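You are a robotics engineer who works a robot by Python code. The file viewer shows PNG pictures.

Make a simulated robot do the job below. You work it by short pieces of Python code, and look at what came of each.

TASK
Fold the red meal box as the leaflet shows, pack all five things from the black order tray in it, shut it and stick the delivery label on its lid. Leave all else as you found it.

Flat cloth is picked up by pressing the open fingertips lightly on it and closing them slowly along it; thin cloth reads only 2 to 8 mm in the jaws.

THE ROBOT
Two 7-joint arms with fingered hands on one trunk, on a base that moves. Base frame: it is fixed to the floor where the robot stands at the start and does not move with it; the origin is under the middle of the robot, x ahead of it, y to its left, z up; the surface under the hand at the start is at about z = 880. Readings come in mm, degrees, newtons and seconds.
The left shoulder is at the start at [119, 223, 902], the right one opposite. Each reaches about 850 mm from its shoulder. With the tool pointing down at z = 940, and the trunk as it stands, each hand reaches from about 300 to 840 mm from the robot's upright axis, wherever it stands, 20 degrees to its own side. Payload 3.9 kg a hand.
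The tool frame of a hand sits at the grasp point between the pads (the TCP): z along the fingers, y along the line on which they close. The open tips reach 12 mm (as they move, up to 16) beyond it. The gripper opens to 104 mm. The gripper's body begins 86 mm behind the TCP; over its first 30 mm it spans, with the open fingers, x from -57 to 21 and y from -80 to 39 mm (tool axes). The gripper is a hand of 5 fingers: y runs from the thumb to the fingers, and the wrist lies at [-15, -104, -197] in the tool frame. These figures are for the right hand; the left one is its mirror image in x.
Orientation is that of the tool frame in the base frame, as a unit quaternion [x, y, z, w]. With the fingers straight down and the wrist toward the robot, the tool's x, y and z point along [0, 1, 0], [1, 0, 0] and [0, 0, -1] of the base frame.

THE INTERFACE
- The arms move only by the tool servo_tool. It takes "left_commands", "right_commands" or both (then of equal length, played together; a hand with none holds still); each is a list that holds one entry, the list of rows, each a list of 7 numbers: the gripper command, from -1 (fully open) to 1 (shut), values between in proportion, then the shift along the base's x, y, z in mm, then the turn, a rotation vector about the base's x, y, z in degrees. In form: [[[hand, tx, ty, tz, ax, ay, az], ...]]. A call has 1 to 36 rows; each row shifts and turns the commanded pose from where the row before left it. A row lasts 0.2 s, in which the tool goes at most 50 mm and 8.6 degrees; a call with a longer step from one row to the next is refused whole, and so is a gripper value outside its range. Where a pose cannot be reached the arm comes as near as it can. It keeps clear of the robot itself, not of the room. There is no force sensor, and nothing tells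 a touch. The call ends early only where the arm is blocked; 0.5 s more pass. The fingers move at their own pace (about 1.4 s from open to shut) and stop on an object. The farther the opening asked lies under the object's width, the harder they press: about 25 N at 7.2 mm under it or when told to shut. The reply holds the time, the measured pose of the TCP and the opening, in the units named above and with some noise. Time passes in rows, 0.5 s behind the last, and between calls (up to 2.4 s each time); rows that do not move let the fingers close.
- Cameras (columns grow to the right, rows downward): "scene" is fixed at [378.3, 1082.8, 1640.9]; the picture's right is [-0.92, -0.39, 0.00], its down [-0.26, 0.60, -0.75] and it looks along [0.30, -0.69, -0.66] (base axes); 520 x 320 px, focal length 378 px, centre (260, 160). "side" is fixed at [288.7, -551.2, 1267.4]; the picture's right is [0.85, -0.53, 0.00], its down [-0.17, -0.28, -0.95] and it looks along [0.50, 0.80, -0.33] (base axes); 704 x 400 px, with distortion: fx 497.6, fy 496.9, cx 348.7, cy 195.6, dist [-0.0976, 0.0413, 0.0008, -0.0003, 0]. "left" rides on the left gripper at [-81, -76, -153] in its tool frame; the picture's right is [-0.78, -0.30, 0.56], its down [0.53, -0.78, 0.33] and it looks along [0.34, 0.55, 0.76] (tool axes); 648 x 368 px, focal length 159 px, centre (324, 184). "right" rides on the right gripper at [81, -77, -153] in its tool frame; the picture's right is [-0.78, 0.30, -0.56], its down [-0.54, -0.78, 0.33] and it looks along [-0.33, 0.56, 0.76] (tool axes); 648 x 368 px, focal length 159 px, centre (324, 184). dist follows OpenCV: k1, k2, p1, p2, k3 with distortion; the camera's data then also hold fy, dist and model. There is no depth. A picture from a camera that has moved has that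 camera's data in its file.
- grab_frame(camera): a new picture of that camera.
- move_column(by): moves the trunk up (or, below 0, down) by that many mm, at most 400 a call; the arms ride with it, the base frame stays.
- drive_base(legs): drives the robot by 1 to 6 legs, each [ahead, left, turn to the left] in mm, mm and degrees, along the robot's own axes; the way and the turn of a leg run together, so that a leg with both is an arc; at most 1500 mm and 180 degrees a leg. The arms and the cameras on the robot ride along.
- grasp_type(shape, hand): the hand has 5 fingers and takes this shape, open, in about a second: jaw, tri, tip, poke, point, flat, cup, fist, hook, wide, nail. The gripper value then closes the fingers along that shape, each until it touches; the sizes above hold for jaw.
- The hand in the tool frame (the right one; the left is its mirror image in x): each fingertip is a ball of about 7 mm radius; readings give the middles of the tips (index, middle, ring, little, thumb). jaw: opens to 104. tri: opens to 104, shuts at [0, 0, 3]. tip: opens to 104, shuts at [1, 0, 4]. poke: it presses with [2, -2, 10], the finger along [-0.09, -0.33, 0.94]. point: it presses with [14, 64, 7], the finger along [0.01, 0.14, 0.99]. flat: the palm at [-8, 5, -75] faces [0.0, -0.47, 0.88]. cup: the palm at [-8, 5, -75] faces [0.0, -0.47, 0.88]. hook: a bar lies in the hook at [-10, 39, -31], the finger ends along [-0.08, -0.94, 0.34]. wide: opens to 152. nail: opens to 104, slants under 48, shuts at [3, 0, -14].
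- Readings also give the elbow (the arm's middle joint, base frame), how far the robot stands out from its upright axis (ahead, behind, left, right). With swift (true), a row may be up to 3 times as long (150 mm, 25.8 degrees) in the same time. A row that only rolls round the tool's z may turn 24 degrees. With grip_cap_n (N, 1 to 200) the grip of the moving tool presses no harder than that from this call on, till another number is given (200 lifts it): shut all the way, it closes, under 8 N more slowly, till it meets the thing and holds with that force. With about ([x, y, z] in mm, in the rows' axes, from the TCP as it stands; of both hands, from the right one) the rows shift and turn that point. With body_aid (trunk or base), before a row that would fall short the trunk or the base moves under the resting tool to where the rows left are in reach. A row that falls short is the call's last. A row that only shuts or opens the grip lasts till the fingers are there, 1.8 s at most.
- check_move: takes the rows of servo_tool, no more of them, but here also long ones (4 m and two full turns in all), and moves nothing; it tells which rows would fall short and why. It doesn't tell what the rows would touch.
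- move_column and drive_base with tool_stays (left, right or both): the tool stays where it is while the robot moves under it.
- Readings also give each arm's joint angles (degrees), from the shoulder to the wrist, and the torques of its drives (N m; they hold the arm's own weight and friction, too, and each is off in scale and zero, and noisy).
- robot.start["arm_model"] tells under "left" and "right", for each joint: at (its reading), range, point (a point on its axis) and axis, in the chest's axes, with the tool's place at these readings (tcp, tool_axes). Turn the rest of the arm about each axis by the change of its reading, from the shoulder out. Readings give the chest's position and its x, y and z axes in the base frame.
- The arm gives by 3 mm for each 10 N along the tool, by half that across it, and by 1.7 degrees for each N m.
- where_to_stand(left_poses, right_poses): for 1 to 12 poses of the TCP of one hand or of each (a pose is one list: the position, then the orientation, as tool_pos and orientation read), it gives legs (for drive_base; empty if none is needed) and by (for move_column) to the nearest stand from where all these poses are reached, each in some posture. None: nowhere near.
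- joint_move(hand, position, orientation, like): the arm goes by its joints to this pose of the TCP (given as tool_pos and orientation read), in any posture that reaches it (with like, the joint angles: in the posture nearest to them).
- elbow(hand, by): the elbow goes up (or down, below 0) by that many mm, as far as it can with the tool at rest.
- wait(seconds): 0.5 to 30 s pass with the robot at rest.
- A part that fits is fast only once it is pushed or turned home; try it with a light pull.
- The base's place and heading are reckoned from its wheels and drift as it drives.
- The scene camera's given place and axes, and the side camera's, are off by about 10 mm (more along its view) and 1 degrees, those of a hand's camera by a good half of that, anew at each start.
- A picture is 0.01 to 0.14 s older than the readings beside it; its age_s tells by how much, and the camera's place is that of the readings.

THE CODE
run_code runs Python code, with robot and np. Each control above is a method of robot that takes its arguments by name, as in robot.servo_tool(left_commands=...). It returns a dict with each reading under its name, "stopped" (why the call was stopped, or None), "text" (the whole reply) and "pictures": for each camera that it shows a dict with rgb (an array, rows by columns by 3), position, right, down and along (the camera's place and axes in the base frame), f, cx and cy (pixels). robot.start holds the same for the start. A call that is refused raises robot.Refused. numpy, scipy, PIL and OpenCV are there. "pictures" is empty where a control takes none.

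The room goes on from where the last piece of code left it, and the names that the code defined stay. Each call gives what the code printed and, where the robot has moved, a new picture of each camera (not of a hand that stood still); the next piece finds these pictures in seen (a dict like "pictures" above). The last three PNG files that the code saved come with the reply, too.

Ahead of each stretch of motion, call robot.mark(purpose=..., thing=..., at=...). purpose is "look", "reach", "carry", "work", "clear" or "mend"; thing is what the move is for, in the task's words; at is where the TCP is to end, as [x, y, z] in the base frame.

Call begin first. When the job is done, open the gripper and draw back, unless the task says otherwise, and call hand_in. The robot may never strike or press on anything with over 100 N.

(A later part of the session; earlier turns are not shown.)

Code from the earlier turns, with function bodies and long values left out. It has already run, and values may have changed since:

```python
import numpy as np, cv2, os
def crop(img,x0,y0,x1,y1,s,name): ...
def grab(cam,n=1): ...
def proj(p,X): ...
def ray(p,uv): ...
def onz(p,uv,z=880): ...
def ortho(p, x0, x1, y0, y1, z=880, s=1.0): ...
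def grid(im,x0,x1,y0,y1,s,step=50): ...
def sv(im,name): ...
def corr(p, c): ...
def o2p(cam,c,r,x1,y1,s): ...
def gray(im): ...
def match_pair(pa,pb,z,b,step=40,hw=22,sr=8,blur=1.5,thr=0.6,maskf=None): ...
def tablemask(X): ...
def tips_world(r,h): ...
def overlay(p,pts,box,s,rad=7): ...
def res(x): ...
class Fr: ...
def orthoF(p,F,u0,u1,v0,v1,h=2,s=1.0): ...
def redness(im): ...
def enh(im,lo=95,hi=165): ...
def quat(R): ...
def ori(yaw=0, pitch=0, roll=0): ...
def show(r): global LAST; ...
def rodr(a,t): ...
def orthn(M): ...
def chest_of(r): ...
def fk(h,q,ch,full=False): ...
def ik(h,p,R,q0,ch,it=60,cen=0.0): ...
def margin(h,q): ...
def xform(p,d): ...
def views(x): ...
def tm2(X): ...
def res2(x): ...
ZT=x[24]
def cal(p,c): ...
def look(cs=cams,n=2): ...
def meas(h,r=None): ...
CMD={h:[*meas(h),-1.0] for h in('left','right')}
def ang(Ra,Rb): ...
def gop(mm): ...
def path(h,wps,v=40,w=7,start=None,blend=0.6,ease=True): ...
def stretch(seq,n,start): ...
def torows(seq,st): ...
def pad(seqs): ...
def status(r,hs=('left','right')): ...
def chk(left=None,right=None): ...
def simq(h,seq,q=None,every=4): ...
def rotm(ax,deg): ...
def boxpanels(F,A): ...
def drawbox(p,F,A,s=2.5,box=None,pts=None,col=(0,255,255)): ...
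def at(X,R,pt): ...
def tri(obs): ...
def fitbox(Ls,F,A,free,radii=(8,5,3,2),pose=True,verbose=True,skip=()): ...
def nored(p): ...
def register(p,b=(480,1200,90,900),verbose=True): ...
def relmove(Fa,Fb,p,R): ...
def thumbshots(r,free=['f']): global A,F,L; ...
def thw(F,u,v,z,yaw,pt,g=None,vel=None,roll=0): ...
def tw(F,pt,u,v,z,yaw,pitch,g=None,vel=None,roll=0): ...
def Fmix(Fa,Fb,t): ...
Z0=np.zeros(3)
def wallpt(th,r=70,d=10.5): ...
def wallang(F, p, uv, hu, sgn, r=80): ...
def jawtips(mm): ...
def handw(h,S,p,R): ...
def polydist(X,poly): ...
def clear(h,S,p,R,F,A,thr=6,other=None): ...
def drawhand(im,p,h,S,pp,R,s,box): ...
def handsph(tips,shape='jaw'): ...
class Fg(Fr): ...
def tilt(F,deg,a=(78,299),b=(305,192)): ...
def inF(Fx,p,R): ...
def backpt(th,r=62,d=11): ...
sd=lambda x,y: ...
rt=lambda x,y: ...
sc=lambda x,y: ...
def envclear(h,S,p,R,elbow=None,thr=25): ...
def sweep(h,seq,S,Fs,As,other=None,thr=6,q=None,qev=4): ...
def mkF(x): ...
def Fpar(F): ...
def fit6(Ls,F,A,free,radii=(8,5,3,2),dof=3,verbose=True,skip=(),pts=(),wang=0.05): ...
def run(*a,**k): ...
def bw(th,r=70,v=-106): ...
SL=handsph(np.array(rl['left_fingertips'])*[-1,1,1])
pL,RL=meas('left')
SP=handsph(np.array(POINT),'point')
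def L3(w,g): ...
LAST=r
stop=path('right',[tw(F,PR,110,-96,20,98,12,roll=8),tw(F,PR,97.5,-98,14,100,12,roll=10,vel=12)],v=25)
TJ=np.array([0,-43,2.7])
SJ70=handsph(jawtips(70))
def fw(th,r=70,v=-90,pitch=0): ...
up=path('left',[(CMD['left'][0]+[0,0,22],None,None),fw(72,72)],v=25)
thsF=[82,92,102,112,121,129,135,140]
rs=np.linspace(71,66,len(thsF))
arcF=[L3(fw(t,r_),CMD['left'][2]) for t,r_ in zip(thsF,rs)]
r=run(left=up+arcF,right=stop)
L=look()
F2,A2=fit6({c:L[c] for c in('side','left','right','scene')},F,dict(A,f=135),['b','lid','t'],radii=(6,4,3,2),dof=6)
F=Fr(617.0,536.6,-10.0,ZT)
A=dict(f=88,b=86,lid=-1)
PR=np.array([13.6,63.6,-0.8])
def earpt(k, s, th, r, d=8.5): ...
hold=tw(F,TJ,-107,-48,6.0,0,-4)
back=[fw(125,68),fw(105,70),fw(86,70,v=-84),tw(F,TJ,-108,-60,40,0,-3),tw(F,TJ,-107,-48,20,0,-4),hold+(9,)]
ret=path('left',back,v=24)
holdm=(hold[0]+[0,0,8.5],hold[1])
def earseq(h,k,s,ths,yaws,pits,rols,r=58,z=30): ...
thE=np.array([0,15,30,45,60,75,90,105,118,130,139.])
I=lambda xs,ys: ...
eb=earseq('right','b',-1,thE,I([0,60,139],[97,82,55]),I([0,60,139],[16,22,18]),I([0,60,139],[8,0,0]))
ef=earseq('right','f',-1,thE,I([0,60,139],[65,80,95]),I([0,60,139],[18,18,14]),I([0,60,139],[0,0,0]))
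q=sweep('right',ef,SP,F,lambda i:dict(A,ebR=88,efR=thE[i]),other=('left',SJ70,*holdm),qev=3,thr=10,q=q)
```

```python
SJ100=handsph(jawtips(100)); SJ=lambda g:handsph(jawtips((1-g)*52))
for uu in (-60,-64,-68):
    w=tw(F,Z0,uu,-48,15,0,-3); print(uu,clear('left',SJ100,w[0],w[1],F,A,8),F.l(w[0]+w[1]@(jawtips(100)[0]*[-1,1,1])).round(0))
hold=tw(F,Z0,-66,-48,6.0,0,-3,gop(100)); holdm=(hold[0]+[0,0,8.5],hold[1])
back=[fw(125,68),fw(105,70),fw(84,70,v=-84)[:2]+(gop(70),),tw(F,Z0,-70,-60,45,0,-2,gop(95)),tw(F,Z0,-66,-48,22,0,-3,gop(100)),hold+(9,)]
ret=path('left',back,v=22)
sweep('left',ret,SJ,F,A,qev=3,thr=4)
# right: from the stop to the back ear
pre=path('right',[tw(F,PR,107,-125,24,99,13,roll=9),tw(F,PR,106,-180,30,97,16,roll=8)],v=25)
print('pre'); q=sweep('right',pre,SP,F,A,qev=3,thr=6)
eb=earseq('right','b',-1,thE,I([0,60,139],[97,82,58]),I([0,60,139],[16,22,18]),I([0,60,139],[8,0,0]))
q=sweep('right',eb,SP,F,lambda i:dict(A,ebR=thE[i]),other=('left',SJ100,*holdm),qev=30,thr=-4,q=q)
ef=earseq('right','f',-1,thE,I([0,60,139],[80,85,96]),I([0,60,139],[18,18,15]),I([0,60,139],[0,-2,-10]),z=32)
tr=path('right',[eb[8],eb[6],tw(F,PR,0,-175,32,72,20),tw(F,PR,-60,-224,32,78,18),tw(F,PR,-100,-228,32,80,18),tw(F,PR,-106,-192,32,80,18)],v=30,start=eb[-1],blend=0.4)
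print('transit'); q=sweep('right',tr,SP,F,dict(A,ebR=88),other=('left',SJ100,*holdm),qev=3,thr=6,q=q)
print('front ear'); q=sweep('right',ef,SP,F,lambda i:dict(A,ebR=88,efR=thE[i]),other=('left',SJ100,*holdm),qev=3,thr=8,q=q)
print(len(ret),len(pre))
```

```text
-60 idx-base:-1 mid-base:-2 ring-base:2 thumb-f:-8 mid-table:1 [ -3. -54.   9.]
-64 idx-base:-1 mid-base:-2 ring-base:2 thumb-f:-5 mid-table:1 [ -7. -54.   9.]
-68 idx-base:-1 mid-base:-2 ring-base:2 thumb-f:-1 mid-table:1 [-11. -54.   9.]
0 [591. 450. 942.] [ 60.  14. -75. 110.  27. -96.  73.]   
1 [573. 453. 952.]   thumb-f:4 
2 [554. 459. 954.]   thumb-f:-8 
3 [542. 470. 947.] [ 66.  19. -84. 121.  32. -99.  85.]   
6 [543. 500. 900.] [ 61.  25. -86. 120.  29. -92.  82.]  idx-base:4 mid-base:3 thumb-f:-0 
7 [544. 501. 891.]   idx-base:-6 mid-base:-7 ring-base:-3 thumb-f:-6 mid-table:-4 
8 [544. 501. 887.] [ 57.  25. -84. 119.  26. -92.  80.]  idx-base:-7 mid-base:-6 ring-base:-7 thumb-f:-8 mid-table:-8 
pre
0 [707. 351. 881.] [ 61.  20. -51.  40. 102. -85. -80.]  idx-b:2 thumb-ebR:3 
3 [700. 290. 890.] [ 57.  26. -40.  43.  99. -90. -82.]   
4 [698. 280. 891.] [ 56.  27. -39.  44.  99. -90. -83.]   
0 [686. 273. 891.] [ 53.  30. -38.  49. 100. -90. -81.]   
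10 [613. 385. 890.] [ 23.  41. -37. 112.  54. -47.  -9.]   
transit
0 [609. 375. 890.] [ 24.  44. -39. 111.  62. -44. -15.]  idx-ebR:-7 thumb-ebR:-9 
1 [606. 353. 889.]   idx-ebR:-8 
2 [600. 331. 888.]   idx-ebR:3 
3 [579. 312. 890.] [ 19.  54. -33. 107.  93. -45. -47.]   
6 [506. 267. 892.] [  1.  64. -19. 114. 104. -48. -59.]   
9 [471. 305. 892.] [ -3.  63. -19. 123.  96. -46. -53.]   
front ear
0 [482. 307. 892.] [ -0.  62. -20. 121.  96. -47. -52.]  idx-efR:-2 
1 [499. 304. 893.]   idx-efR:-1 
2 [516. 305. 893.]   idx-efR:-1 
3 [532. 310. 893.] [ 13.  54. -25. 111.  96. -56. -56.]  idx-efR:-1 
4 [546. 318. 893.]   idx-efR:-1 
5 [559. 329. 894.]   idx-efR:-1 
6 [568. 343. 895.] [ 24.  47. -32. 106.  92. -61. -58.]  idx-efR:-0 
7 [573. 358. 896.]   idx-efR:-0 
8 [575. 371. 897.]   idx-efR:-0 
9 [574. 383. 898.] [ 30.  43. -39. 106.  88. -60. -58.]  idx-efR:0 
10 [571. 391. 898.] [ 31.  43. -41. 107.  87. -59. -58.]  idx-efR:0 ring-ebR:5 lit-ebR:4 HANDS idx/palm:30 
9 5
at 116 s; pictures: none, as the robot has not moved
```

```python
hold=tw(F,Z0,-70,-48,6.0,0,-3,gop(100)); holdm=(hold[0]+[0,0,8.5],hold[1])
back=[fw(125,68),fw(105,70),fw(83,70,v=-84)[:2]+(gop(70),),tw(F,Z0,-72,-60,45,0,-2,gop(95)),tw(F,Z0,-70,-48,22,0,-3,gop(100)),hold+(9,)]
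ret=path('left',back,v=22)
robot.mark(purpose='reach',thing='base and right back ear of the red meal box',at=[float(x) for x in hold[0]])
r=run(left=ret,right=[list(CMD['right'])]*3+pre)
print(F.l(tips_world(r,'left')).round(1))
L=look()
F2,A2=fit6({c:L[c] for c in('side','left','right','scene')},F,A,['b','lid','t','f'],radii=(5,3,2),dof=3)
sv(drawbox(L['side'],F2,A2,s=2),'a.png'); sv(drawbox(L['right'],F2,A2,s=2),'b.png'); sv(drawbox(L['left'],F2,A2,s=2),'c.png')
```

```text
t 118.7 stopped: None
  left [541.3 500.4 894.5] err [ 1.57 -1.08  7.65] rot [-0.3 -1.8  0.2] jaw 94.9 q [ 50.  23. -76. 121.  20. -96.  74.] elb [ 431.  831. 1032.]
  right [697.3 278.6 891.2] err [-0.55 -0.92  0.36] rot [0.2 0.  0.3] point 0.1 q [ 60.  30. -54.  42. 112. -86. -85.] elb [ 429.  120. 1092.]
[[ -12.9  -55.     8.4]
 [ -11.8  -37.2   10.1]
 [ -11.7  -21.    12.6]
 [ -12.1   -5.3   31.3]
 [-125.   -48.4   12.1]]
pose [616.6 537.  -11.3 880.8   0.    0. ] {'b': 86.4, 'lid': -1.1, 't': -1.7, 'f': 88.5} n [188, 143, 263, 197] med 0.54
at 119 s; pictures: scene, right, left, side, a.png, b.png, c.png
```

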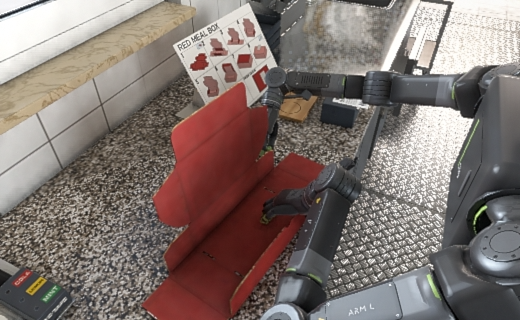

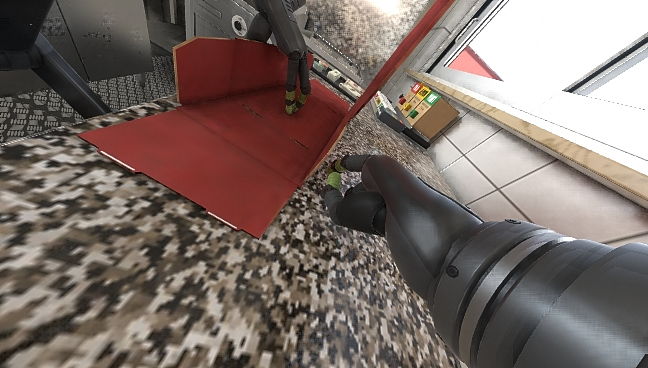

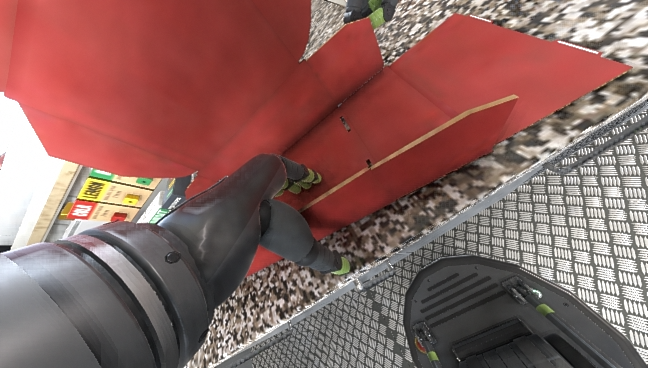

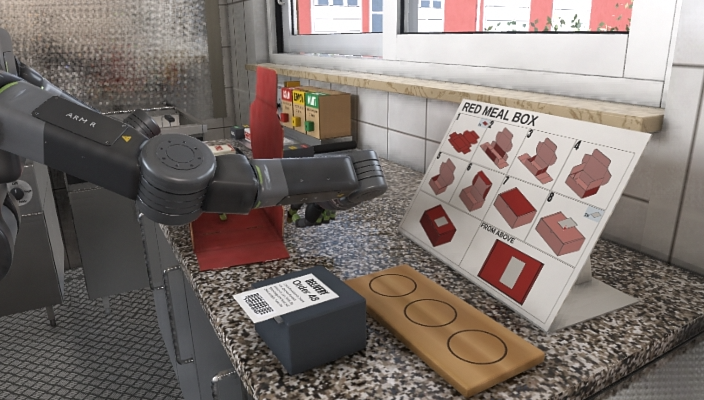

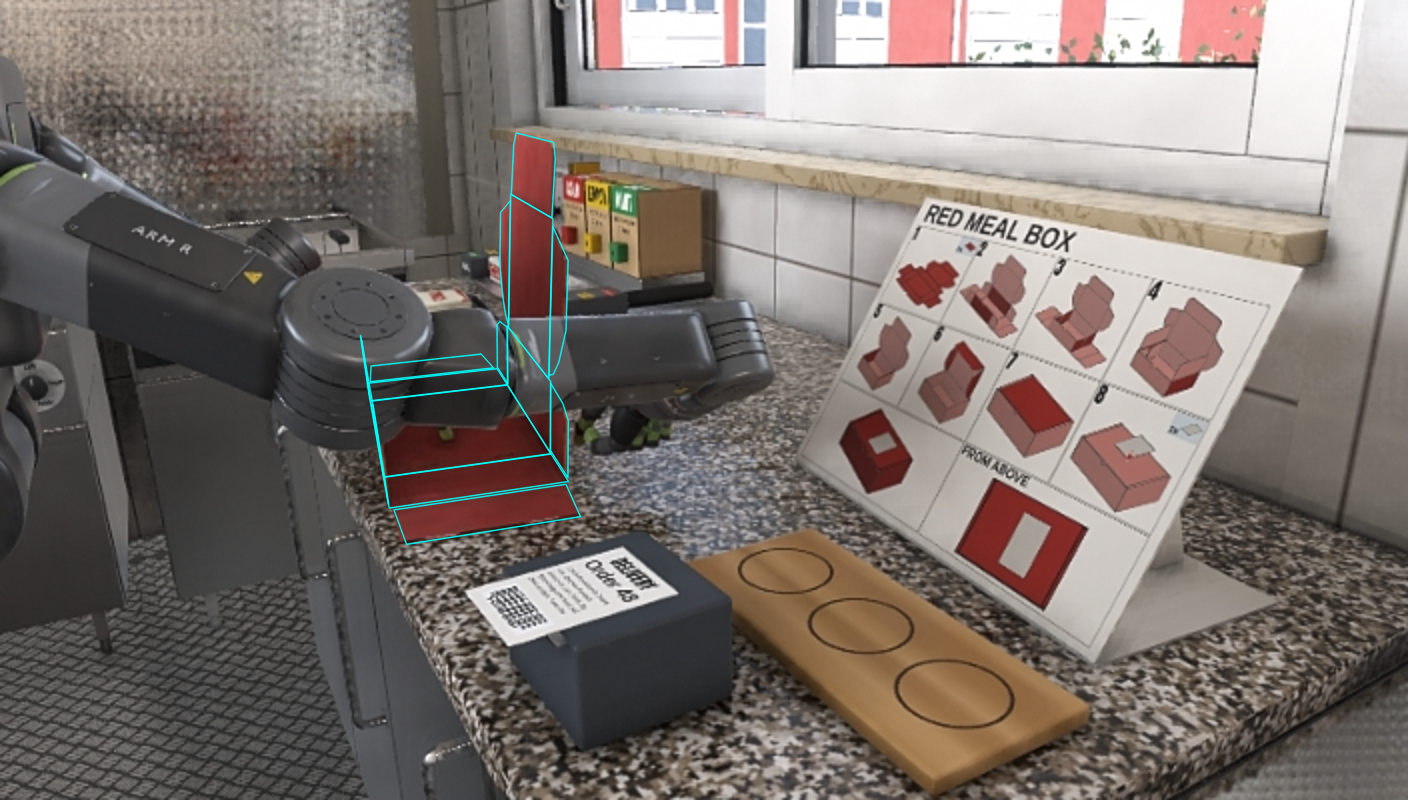

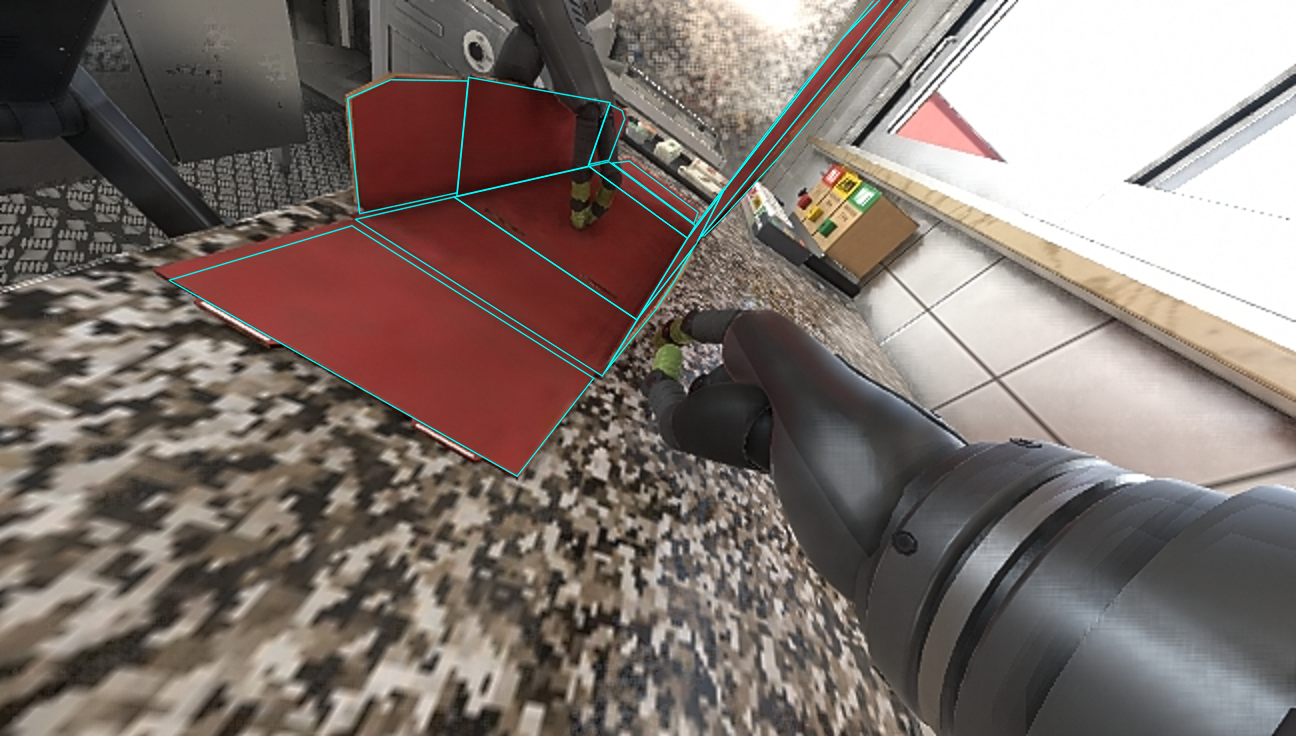

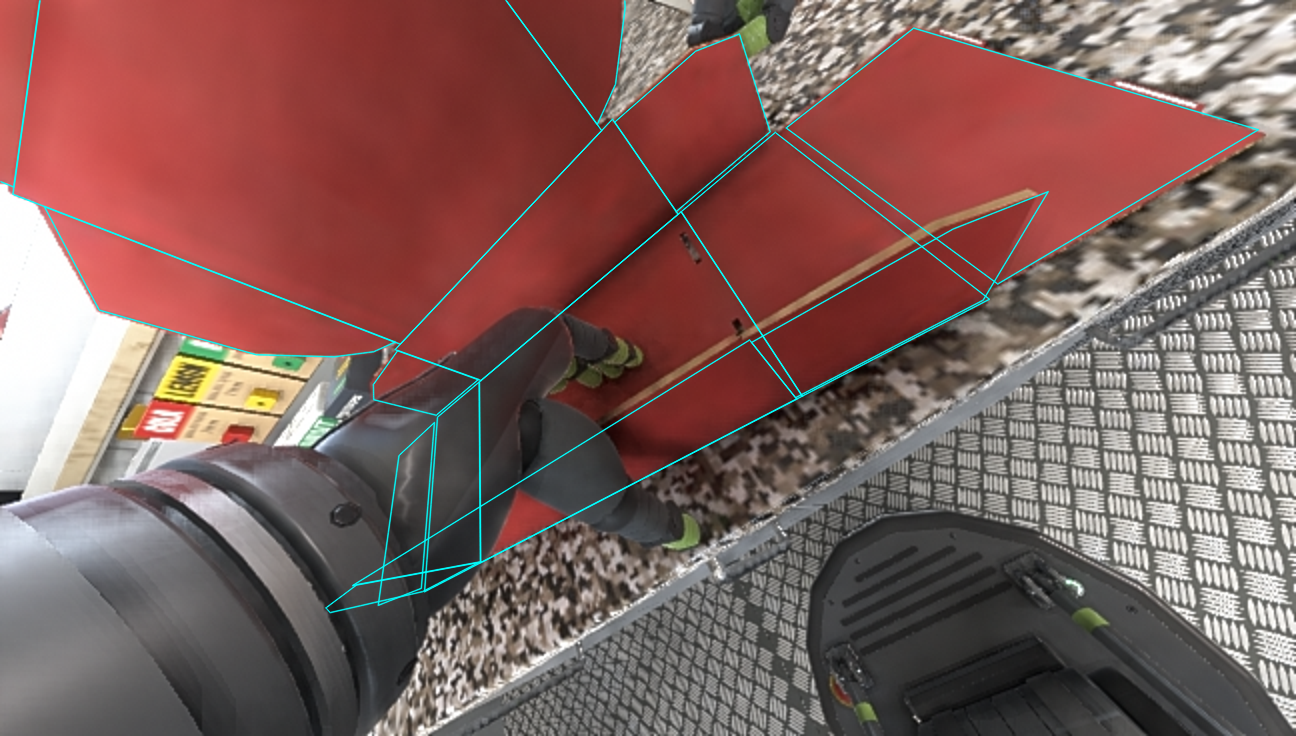

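```python
F=Fr(616.4,537.0,-11.4,ZT); A=dict(f=90,b=86,lid=-1)
eb=earseq('right','b',-1,thE,I([0,60,139],[97,82,58]),I([0,60,139],[16,22,18]),I([0,60,139],[8,0,0]))
print(max(np.linalg.norm(np.diff([CMD['right'][0]]+[e[0] for e in eb],axis=0),axis=1)))
robot.mark(purpose='work',thing='right back ear of the red meal box',at=[float(x) for x in eb[-1][0]])
r=run(right=eb)
print(F.l(tips_world(r,'right')[[0,4]]).round(1),r['right_fingertips'][0])
L=look()
F2,A2=fit6({c:L[c] for c in('side','left','right','scene')},F,dict(A,ebR=132),['b','lid','t'],radii=(6,4,3,2),dof=3)
sv(drawbox(L['side'],F2,A2,s=2),'a.png'); sv(drawbox(L['right'],F2,A2,s=2),'b.png'); sv(drawbox(L['left'],F2,A2,s=2),'c.png')
```

```text
20.135612637395415
t 122.1 stopped: None
  left [539.1 499.8 895.4] err [-0.63 -1.68  8.55] rot [-0.3 -2.2  0.2] jaw 101.4 q [ 50.  23. -77. 121.  20. -96.  74.] elb [ 430.  830. 1031.]
  right [609.3 385.2 889.6] err [ 0.86 -0.29 -0.83] rot [ 0.1  0.1 -0.1] point 95.9 q [ 34.  49. -54. 113.  51. -37.   5.] elb [ 303.   38. 1043.]
[[  42.5  -93.    28.8]
 [  19.2 -122.8   44. ]] [14.0, 62.1, -0.8]
pose [616.4 539.  -11.5 880.8   0.    0. ] {'b': 79.0, 'lid': 1.9, 't': -4.3} n [228, 131, 113, 199] med 0.5
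at 122 s; pictures: scene, right, left, side, a.png, b.png, c.png
```

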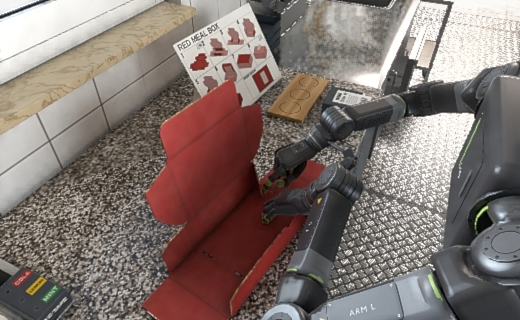

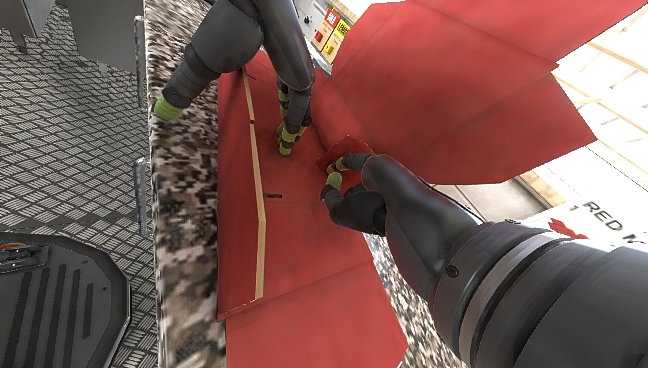

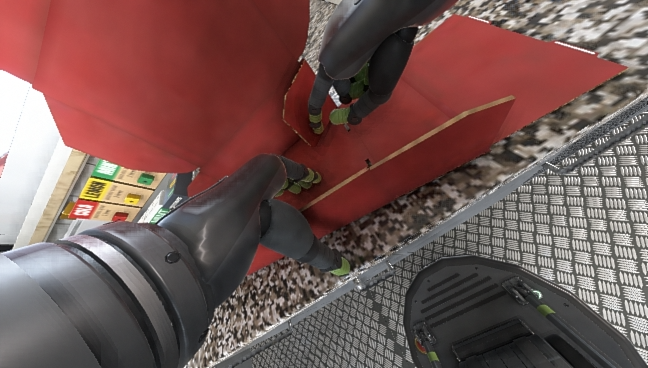

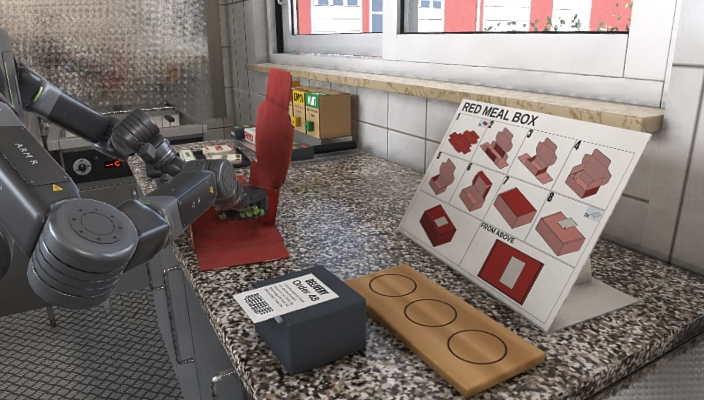

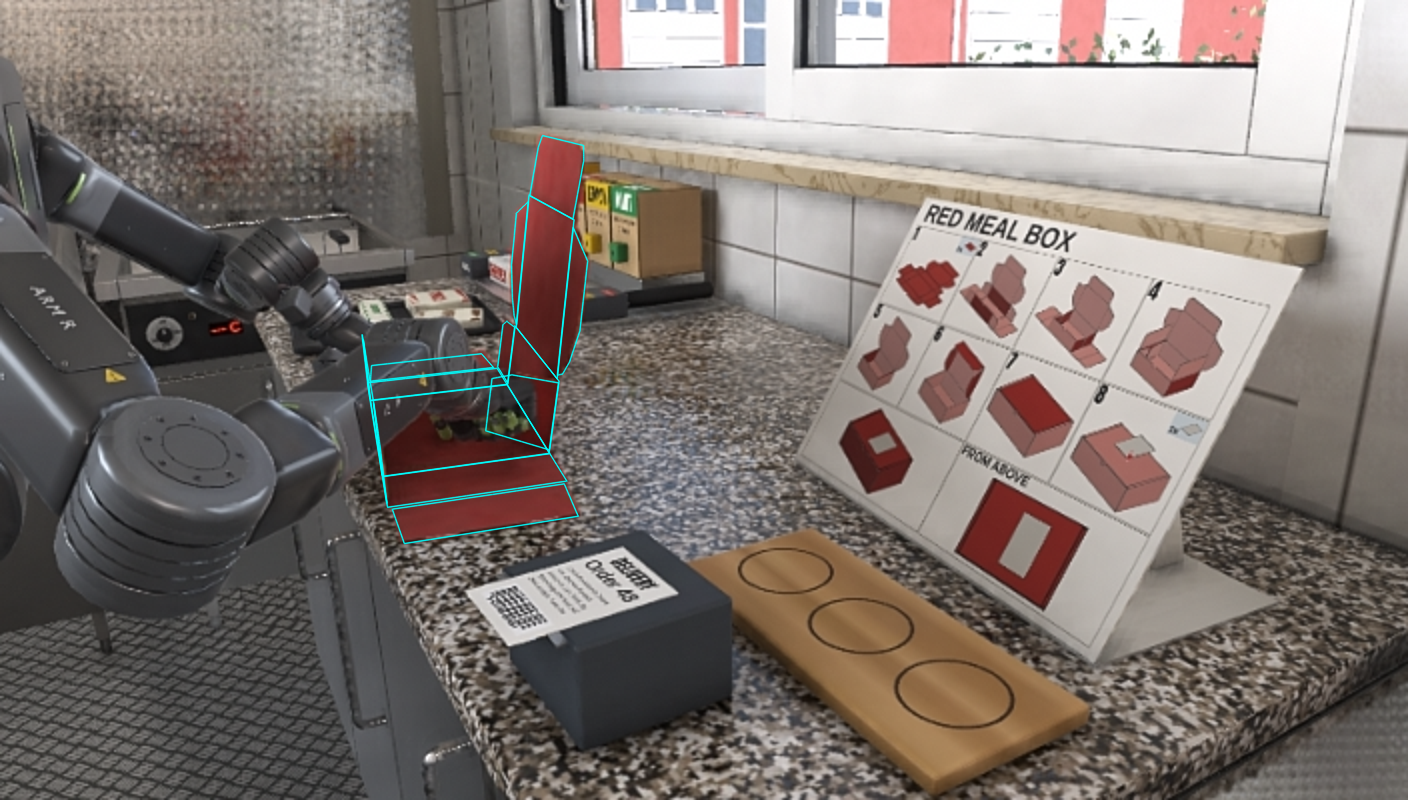

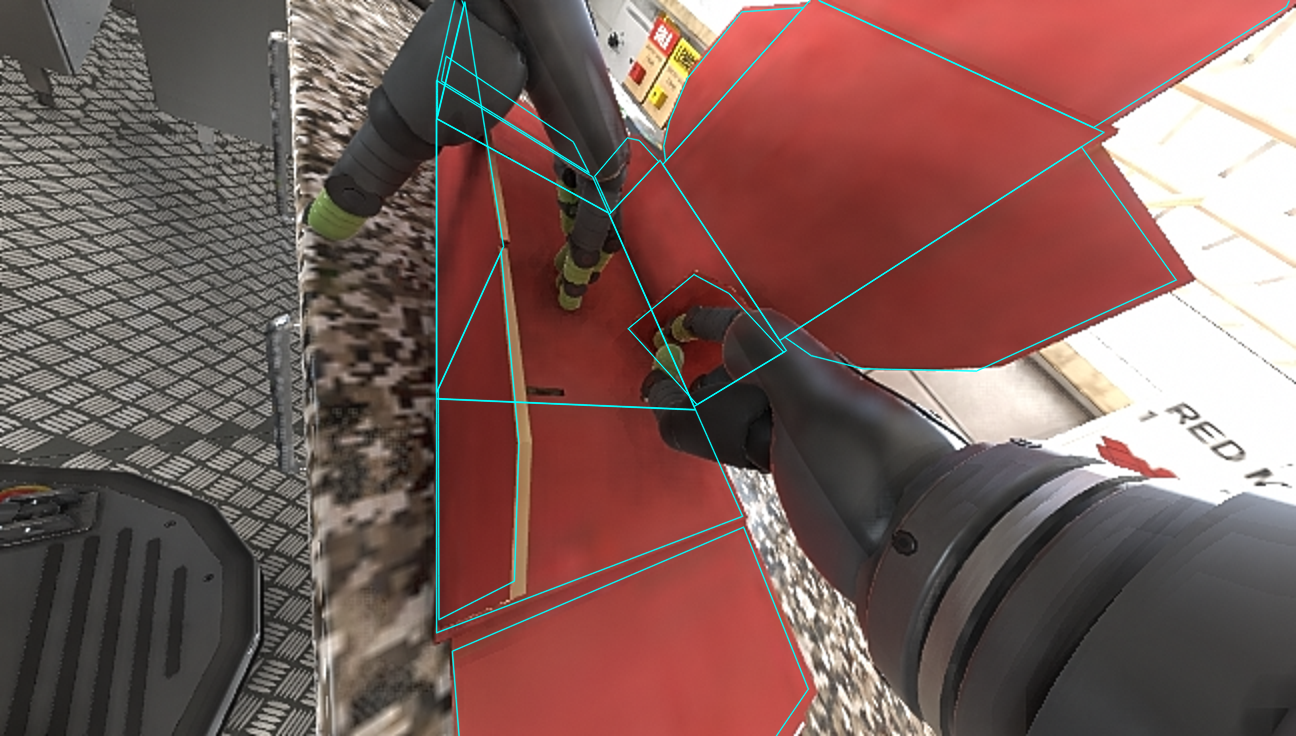

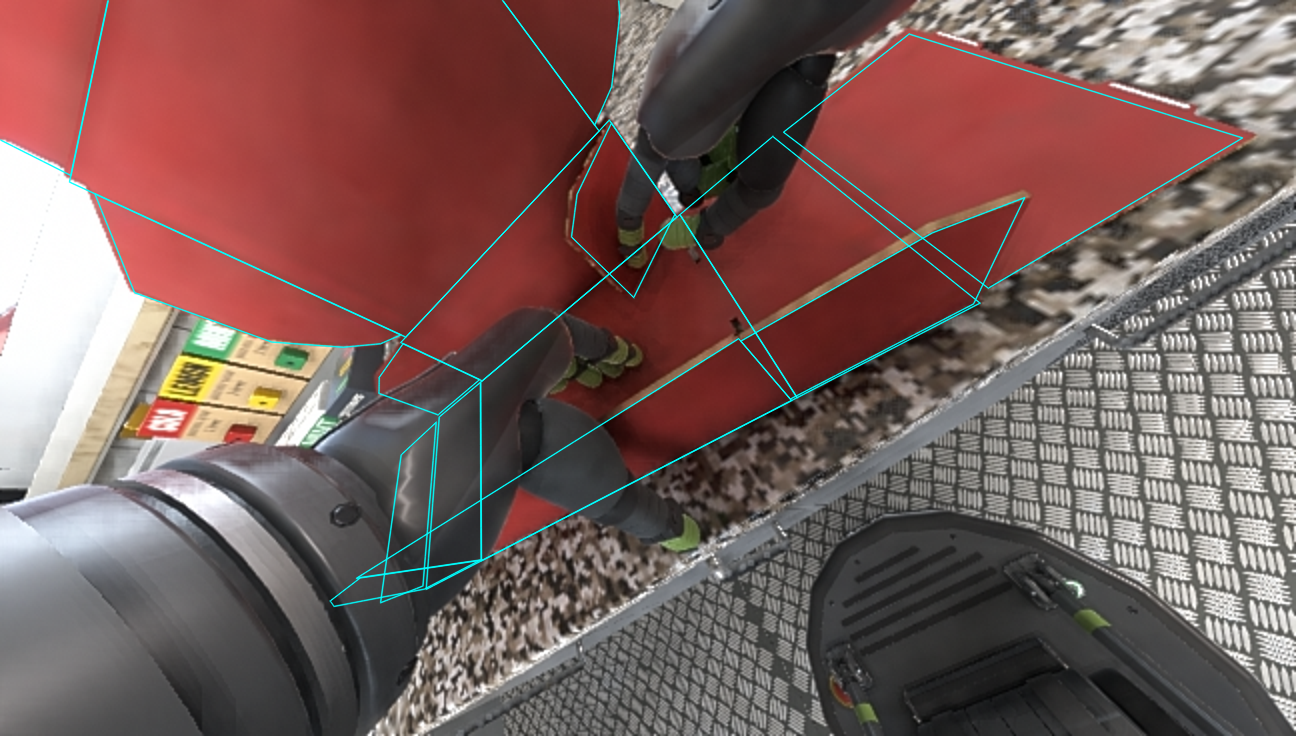

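```python
F=Fr(616.4,537.8,-11.4,ZT)
tr=path('right',[eb[8],eb[6],tw(F,PR,0,-175,32,72,20),tw(F,PR,-60,-226,32,78,18),tw(F,PR,-100,-230,32,80,18),tw(F,PR,-106,-194,32,80,18)],v=28,blend=0.4)
q=sweep('right',tr,SP,F,dict(A,ebR=88),other=('left',SJ100,*holdm),qev=3,thr=6)
robot.mark(purpose='reach',thing='right front ear of the red meal box',at=[float(x) for x in tr[-1][0]])
r=run(right=tr)
L=look()
F2,A2=fit6({c:L[c] for c in('side','left','right','scene')},F,dict(A,ebR=88),['b','lid','t'],radii=(6,4,3,2),dof=3)
sv(drawbox(L['side'],F2,A2,s=2),'a.png'); sv(drawbox(L['right'],F2,A2,s=2),'b.png'); sv(drawbox(L['left'],F2,A2,s=2),'c.png')
```

```text
0 [605. 376. 890.] [ 35.  51. -55. 112.  59. -35.  -3.]  idx-ebR:-7 thumb-ebR:-9 
1 [601. 356. 889.]   idx-ebR:-9 
2 [597. 335. 888.]   idx-ebR:1 
3 [578. 319. 889.] [ 28.  59. -47. 108.  96. -36. -44.]   
6 [514. 276. 892.] [ 10.  68. -31. 115. 105. -40. -57.]   
9 [464. 295. 892.] [ -2.  70. -24. 123. 102. -38. -55.]   
10 [465. 308. 892.] [  0.  68. -26. 124.  97. -39. -51.]   
t 124.8 stopped: None
  left [539.4 499.8 895.1] err [-0.33 -1.68  8.25] rot [-0.2 -2.1  0.2] jaw 97.3 q [ 50.  23. -76. 121.  20. -96.  74.] elb [ 430.  830. 1031.]
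  right [463.5 306.1 889.5] err [-1.33 -1.43 -2.93] rot [ 0.   0.  -0.2] point 95.9 q [ 25.  78. -57. 124. 108. -26. -57.] elb [ 208.  -39. 1154.]
pose [616.8 538.2 -11.5 880.8   0.    0. ] {'b': 79.9, 'lid': 0.1, 't': -0.6} n [199, 145, 224, 208] med 0.44
at 125 s; pictures: scene, right, left, side, a.png, b.png, c.png
```

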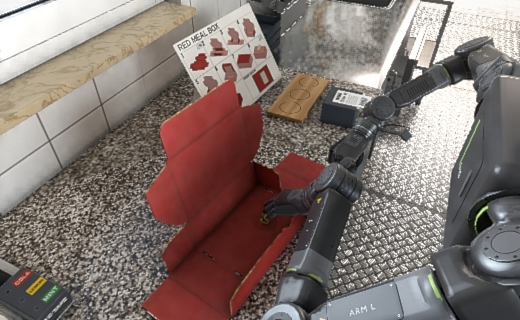

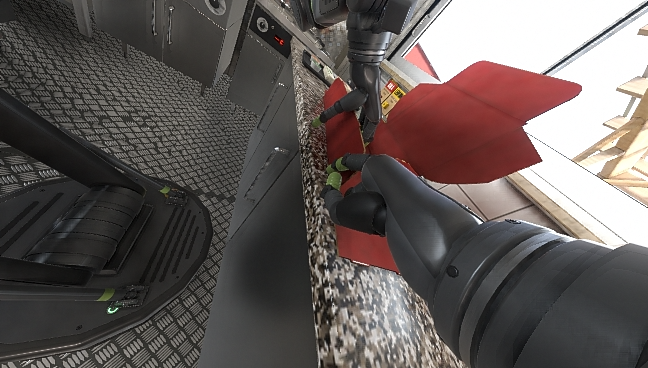

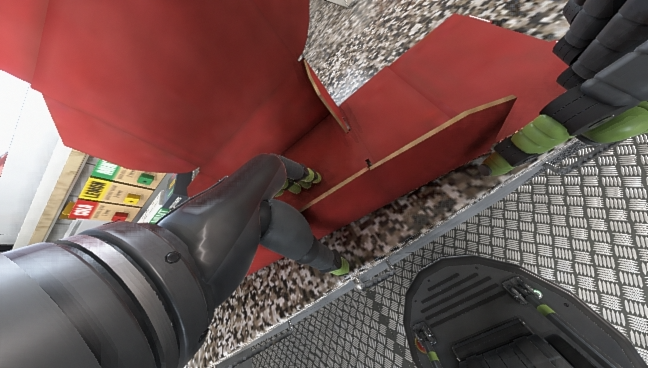

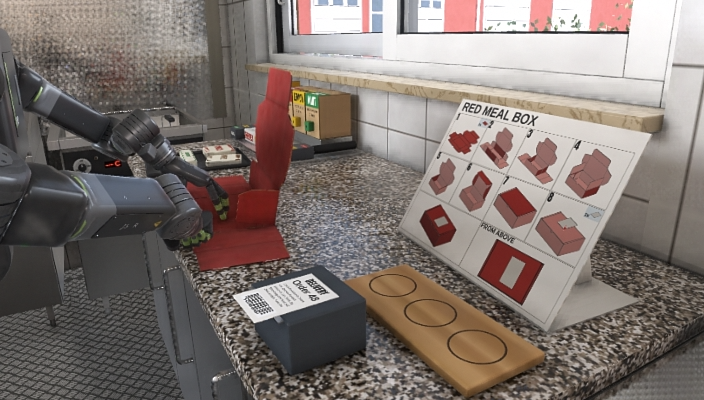

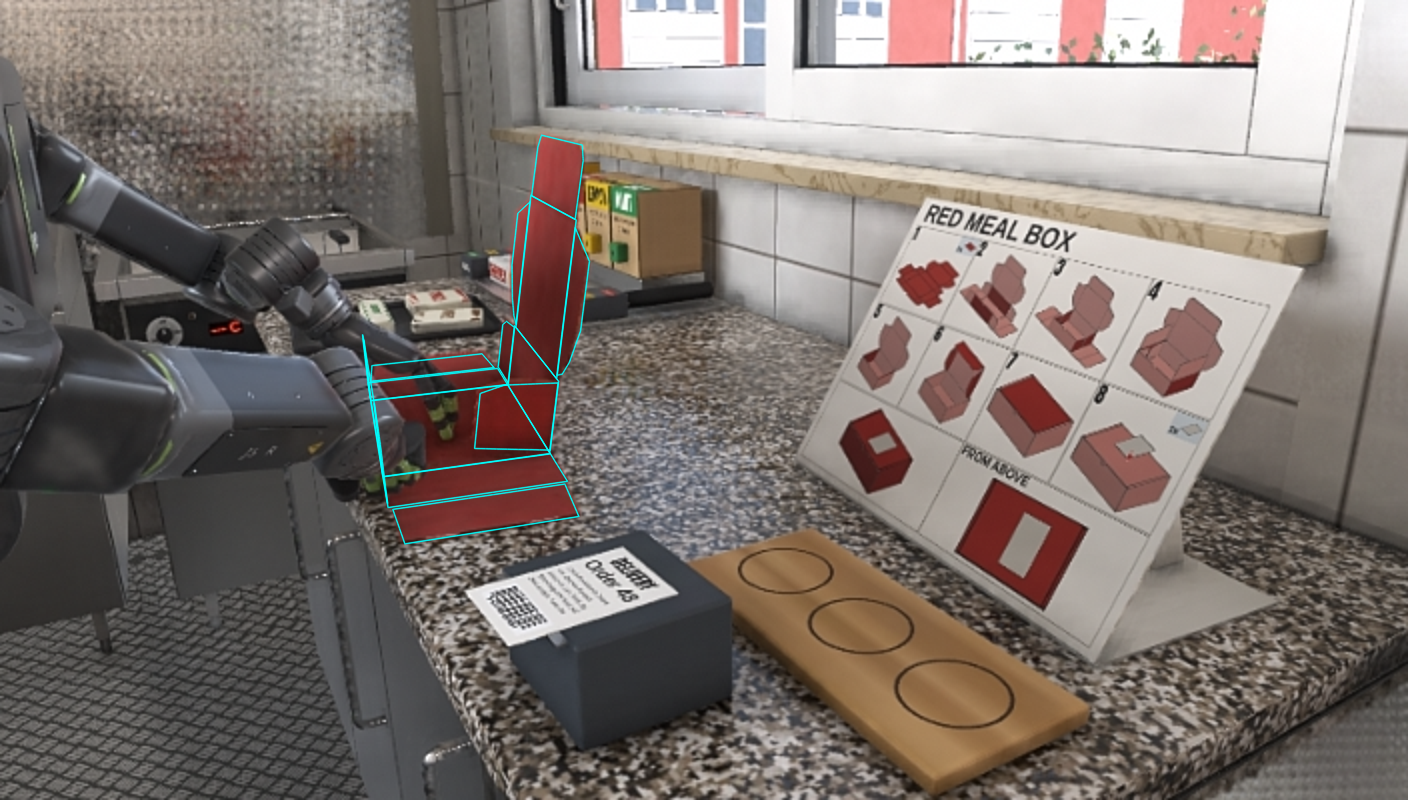

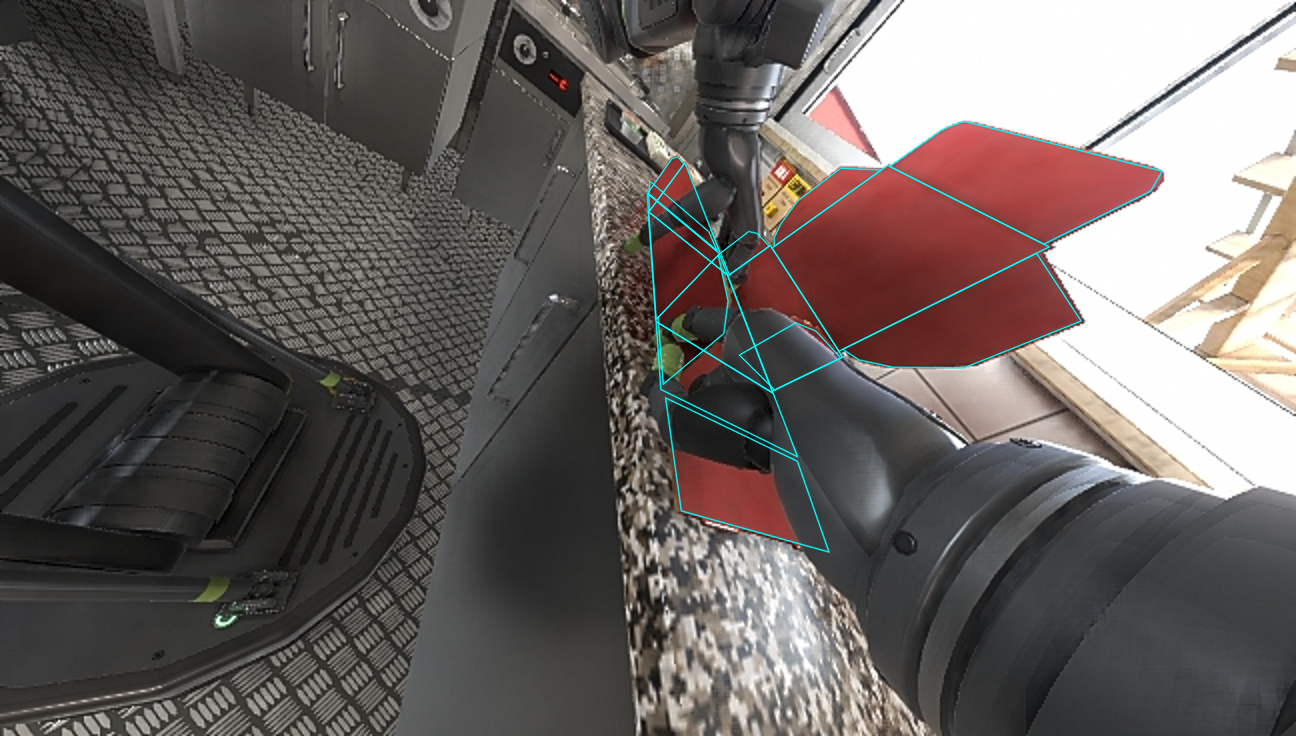

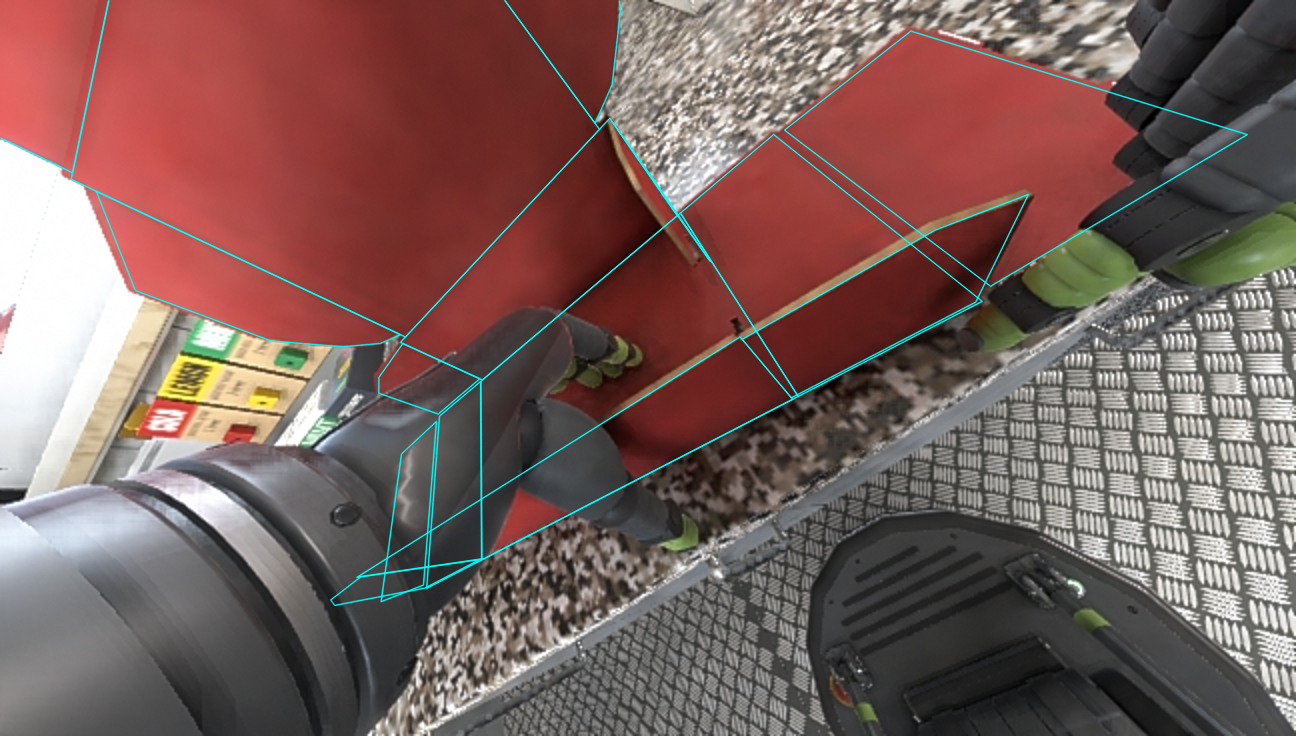

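```python
F=Fr(616.4,537.8,-11.4,ZT); A=dict(f=90,b=80,lid=0,ebR=93)
thE2=np.array([0,15,30,45,60,75,90,105,117,127,134.])
ef=earseq('right','f',-1,thE2,I([0,60,139],[80,85,95]),I([0,60,139],[18,18,14]),I([0,60,139],[0,-3,-13]),r=60,z=36)
q=sweep('right',ef,SP,F,lambda i:dict(A,efR=thE2[i]),other=('left',SJ100,*holdm),qev=3,thr=9)
```

```text
0 [476. 309. 896.] [ 23.  75. -52. 123. 104. -30. -53.]  idx-efR:0 
1 [493. 306. 897.]   idx-efR:0 
2 [510. 306. 897.]   idx-efR:0 
3 [527. 311. 897.] [ 21.  63. -40. 113. 101. -45. -56.]  idx-efR:-0 
4 [542. 320. 897.]   idx-efR:-0 
5 [555. 331. 898.]   idx-efR:-0 
6 [565. 345. 900.] [ 27.  51. -39. 108.  92. -54. -55.]  idx-efR:-0 
7 [570. 360. 901.]   idx-efR:-1 
8 [572. 372. 902.]   idx-efR:-1 
9 [572. 383. 903.] [ 32.  46. -43. 109.  84. -55. -53.]  idx-efR:-1 
10 [570. 390. 904.] [ 32.  46. -44. 110.  83. -55. -53.]  idx-efR:-1 HANDS idx/palm:28
at 125 s; pictures: none, as the robot has not moved
```

```python
robot.mark(purpose='work',thing='right front ear of the red meal box',at=[float(x) for x in ef[-1][0]])
r=run(right=ef)
print(F.l(tips_world(r,'right')[[0,4]]).round(1),r['right_fingertips'][0])
L=look()
F2,A2=fit6({c:L[c] for c in('side','left','right','scene')},F,dict(A,efR=130),['b','lid','t'],radii=(6,4,3,2),dof=3)
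sv(drawbox(L['scene'],F2,A2,s=2.5),'a.png'); sv(drawbox(L['right'],F2,A2,s=2),'b.png'); sv(drawbox(L['left'],F2,A2,s=2),'c.png')
```

```text
t 128.2 stopped: None
  left [539.5 499.9 895.1] err [-0.23 -1.58  8.25] rot [-0.4 -2.1  0.2] jaw 96.4 q [ 50.  23. -77. 121.  20. -96.  74.] elb [ 428.  827. 1034.]
  right [570.2 388.6 901.9] err [-0.27 -1.11 -2.26] rot [ 0.1  0.  -0.3] point 0.0 q [ 44.  52. -61. 110.  90. -44. -53.] elb [ 324.   28. 1077.]
[[ -37.6  -96.2   32.8]
 [ -42.6 -134.    49.8]] [13.8, 62.7, 0.0]
pose [617.2 538.4 -11.6 880.8   0.    0. ] {'b': 79.8, 'lid': 0.6, 't': -1.6} n [224, 127, 182, 192] med 0.44
at 128 s; pictures: scene, right, side, a.png, b.png, c.png
```

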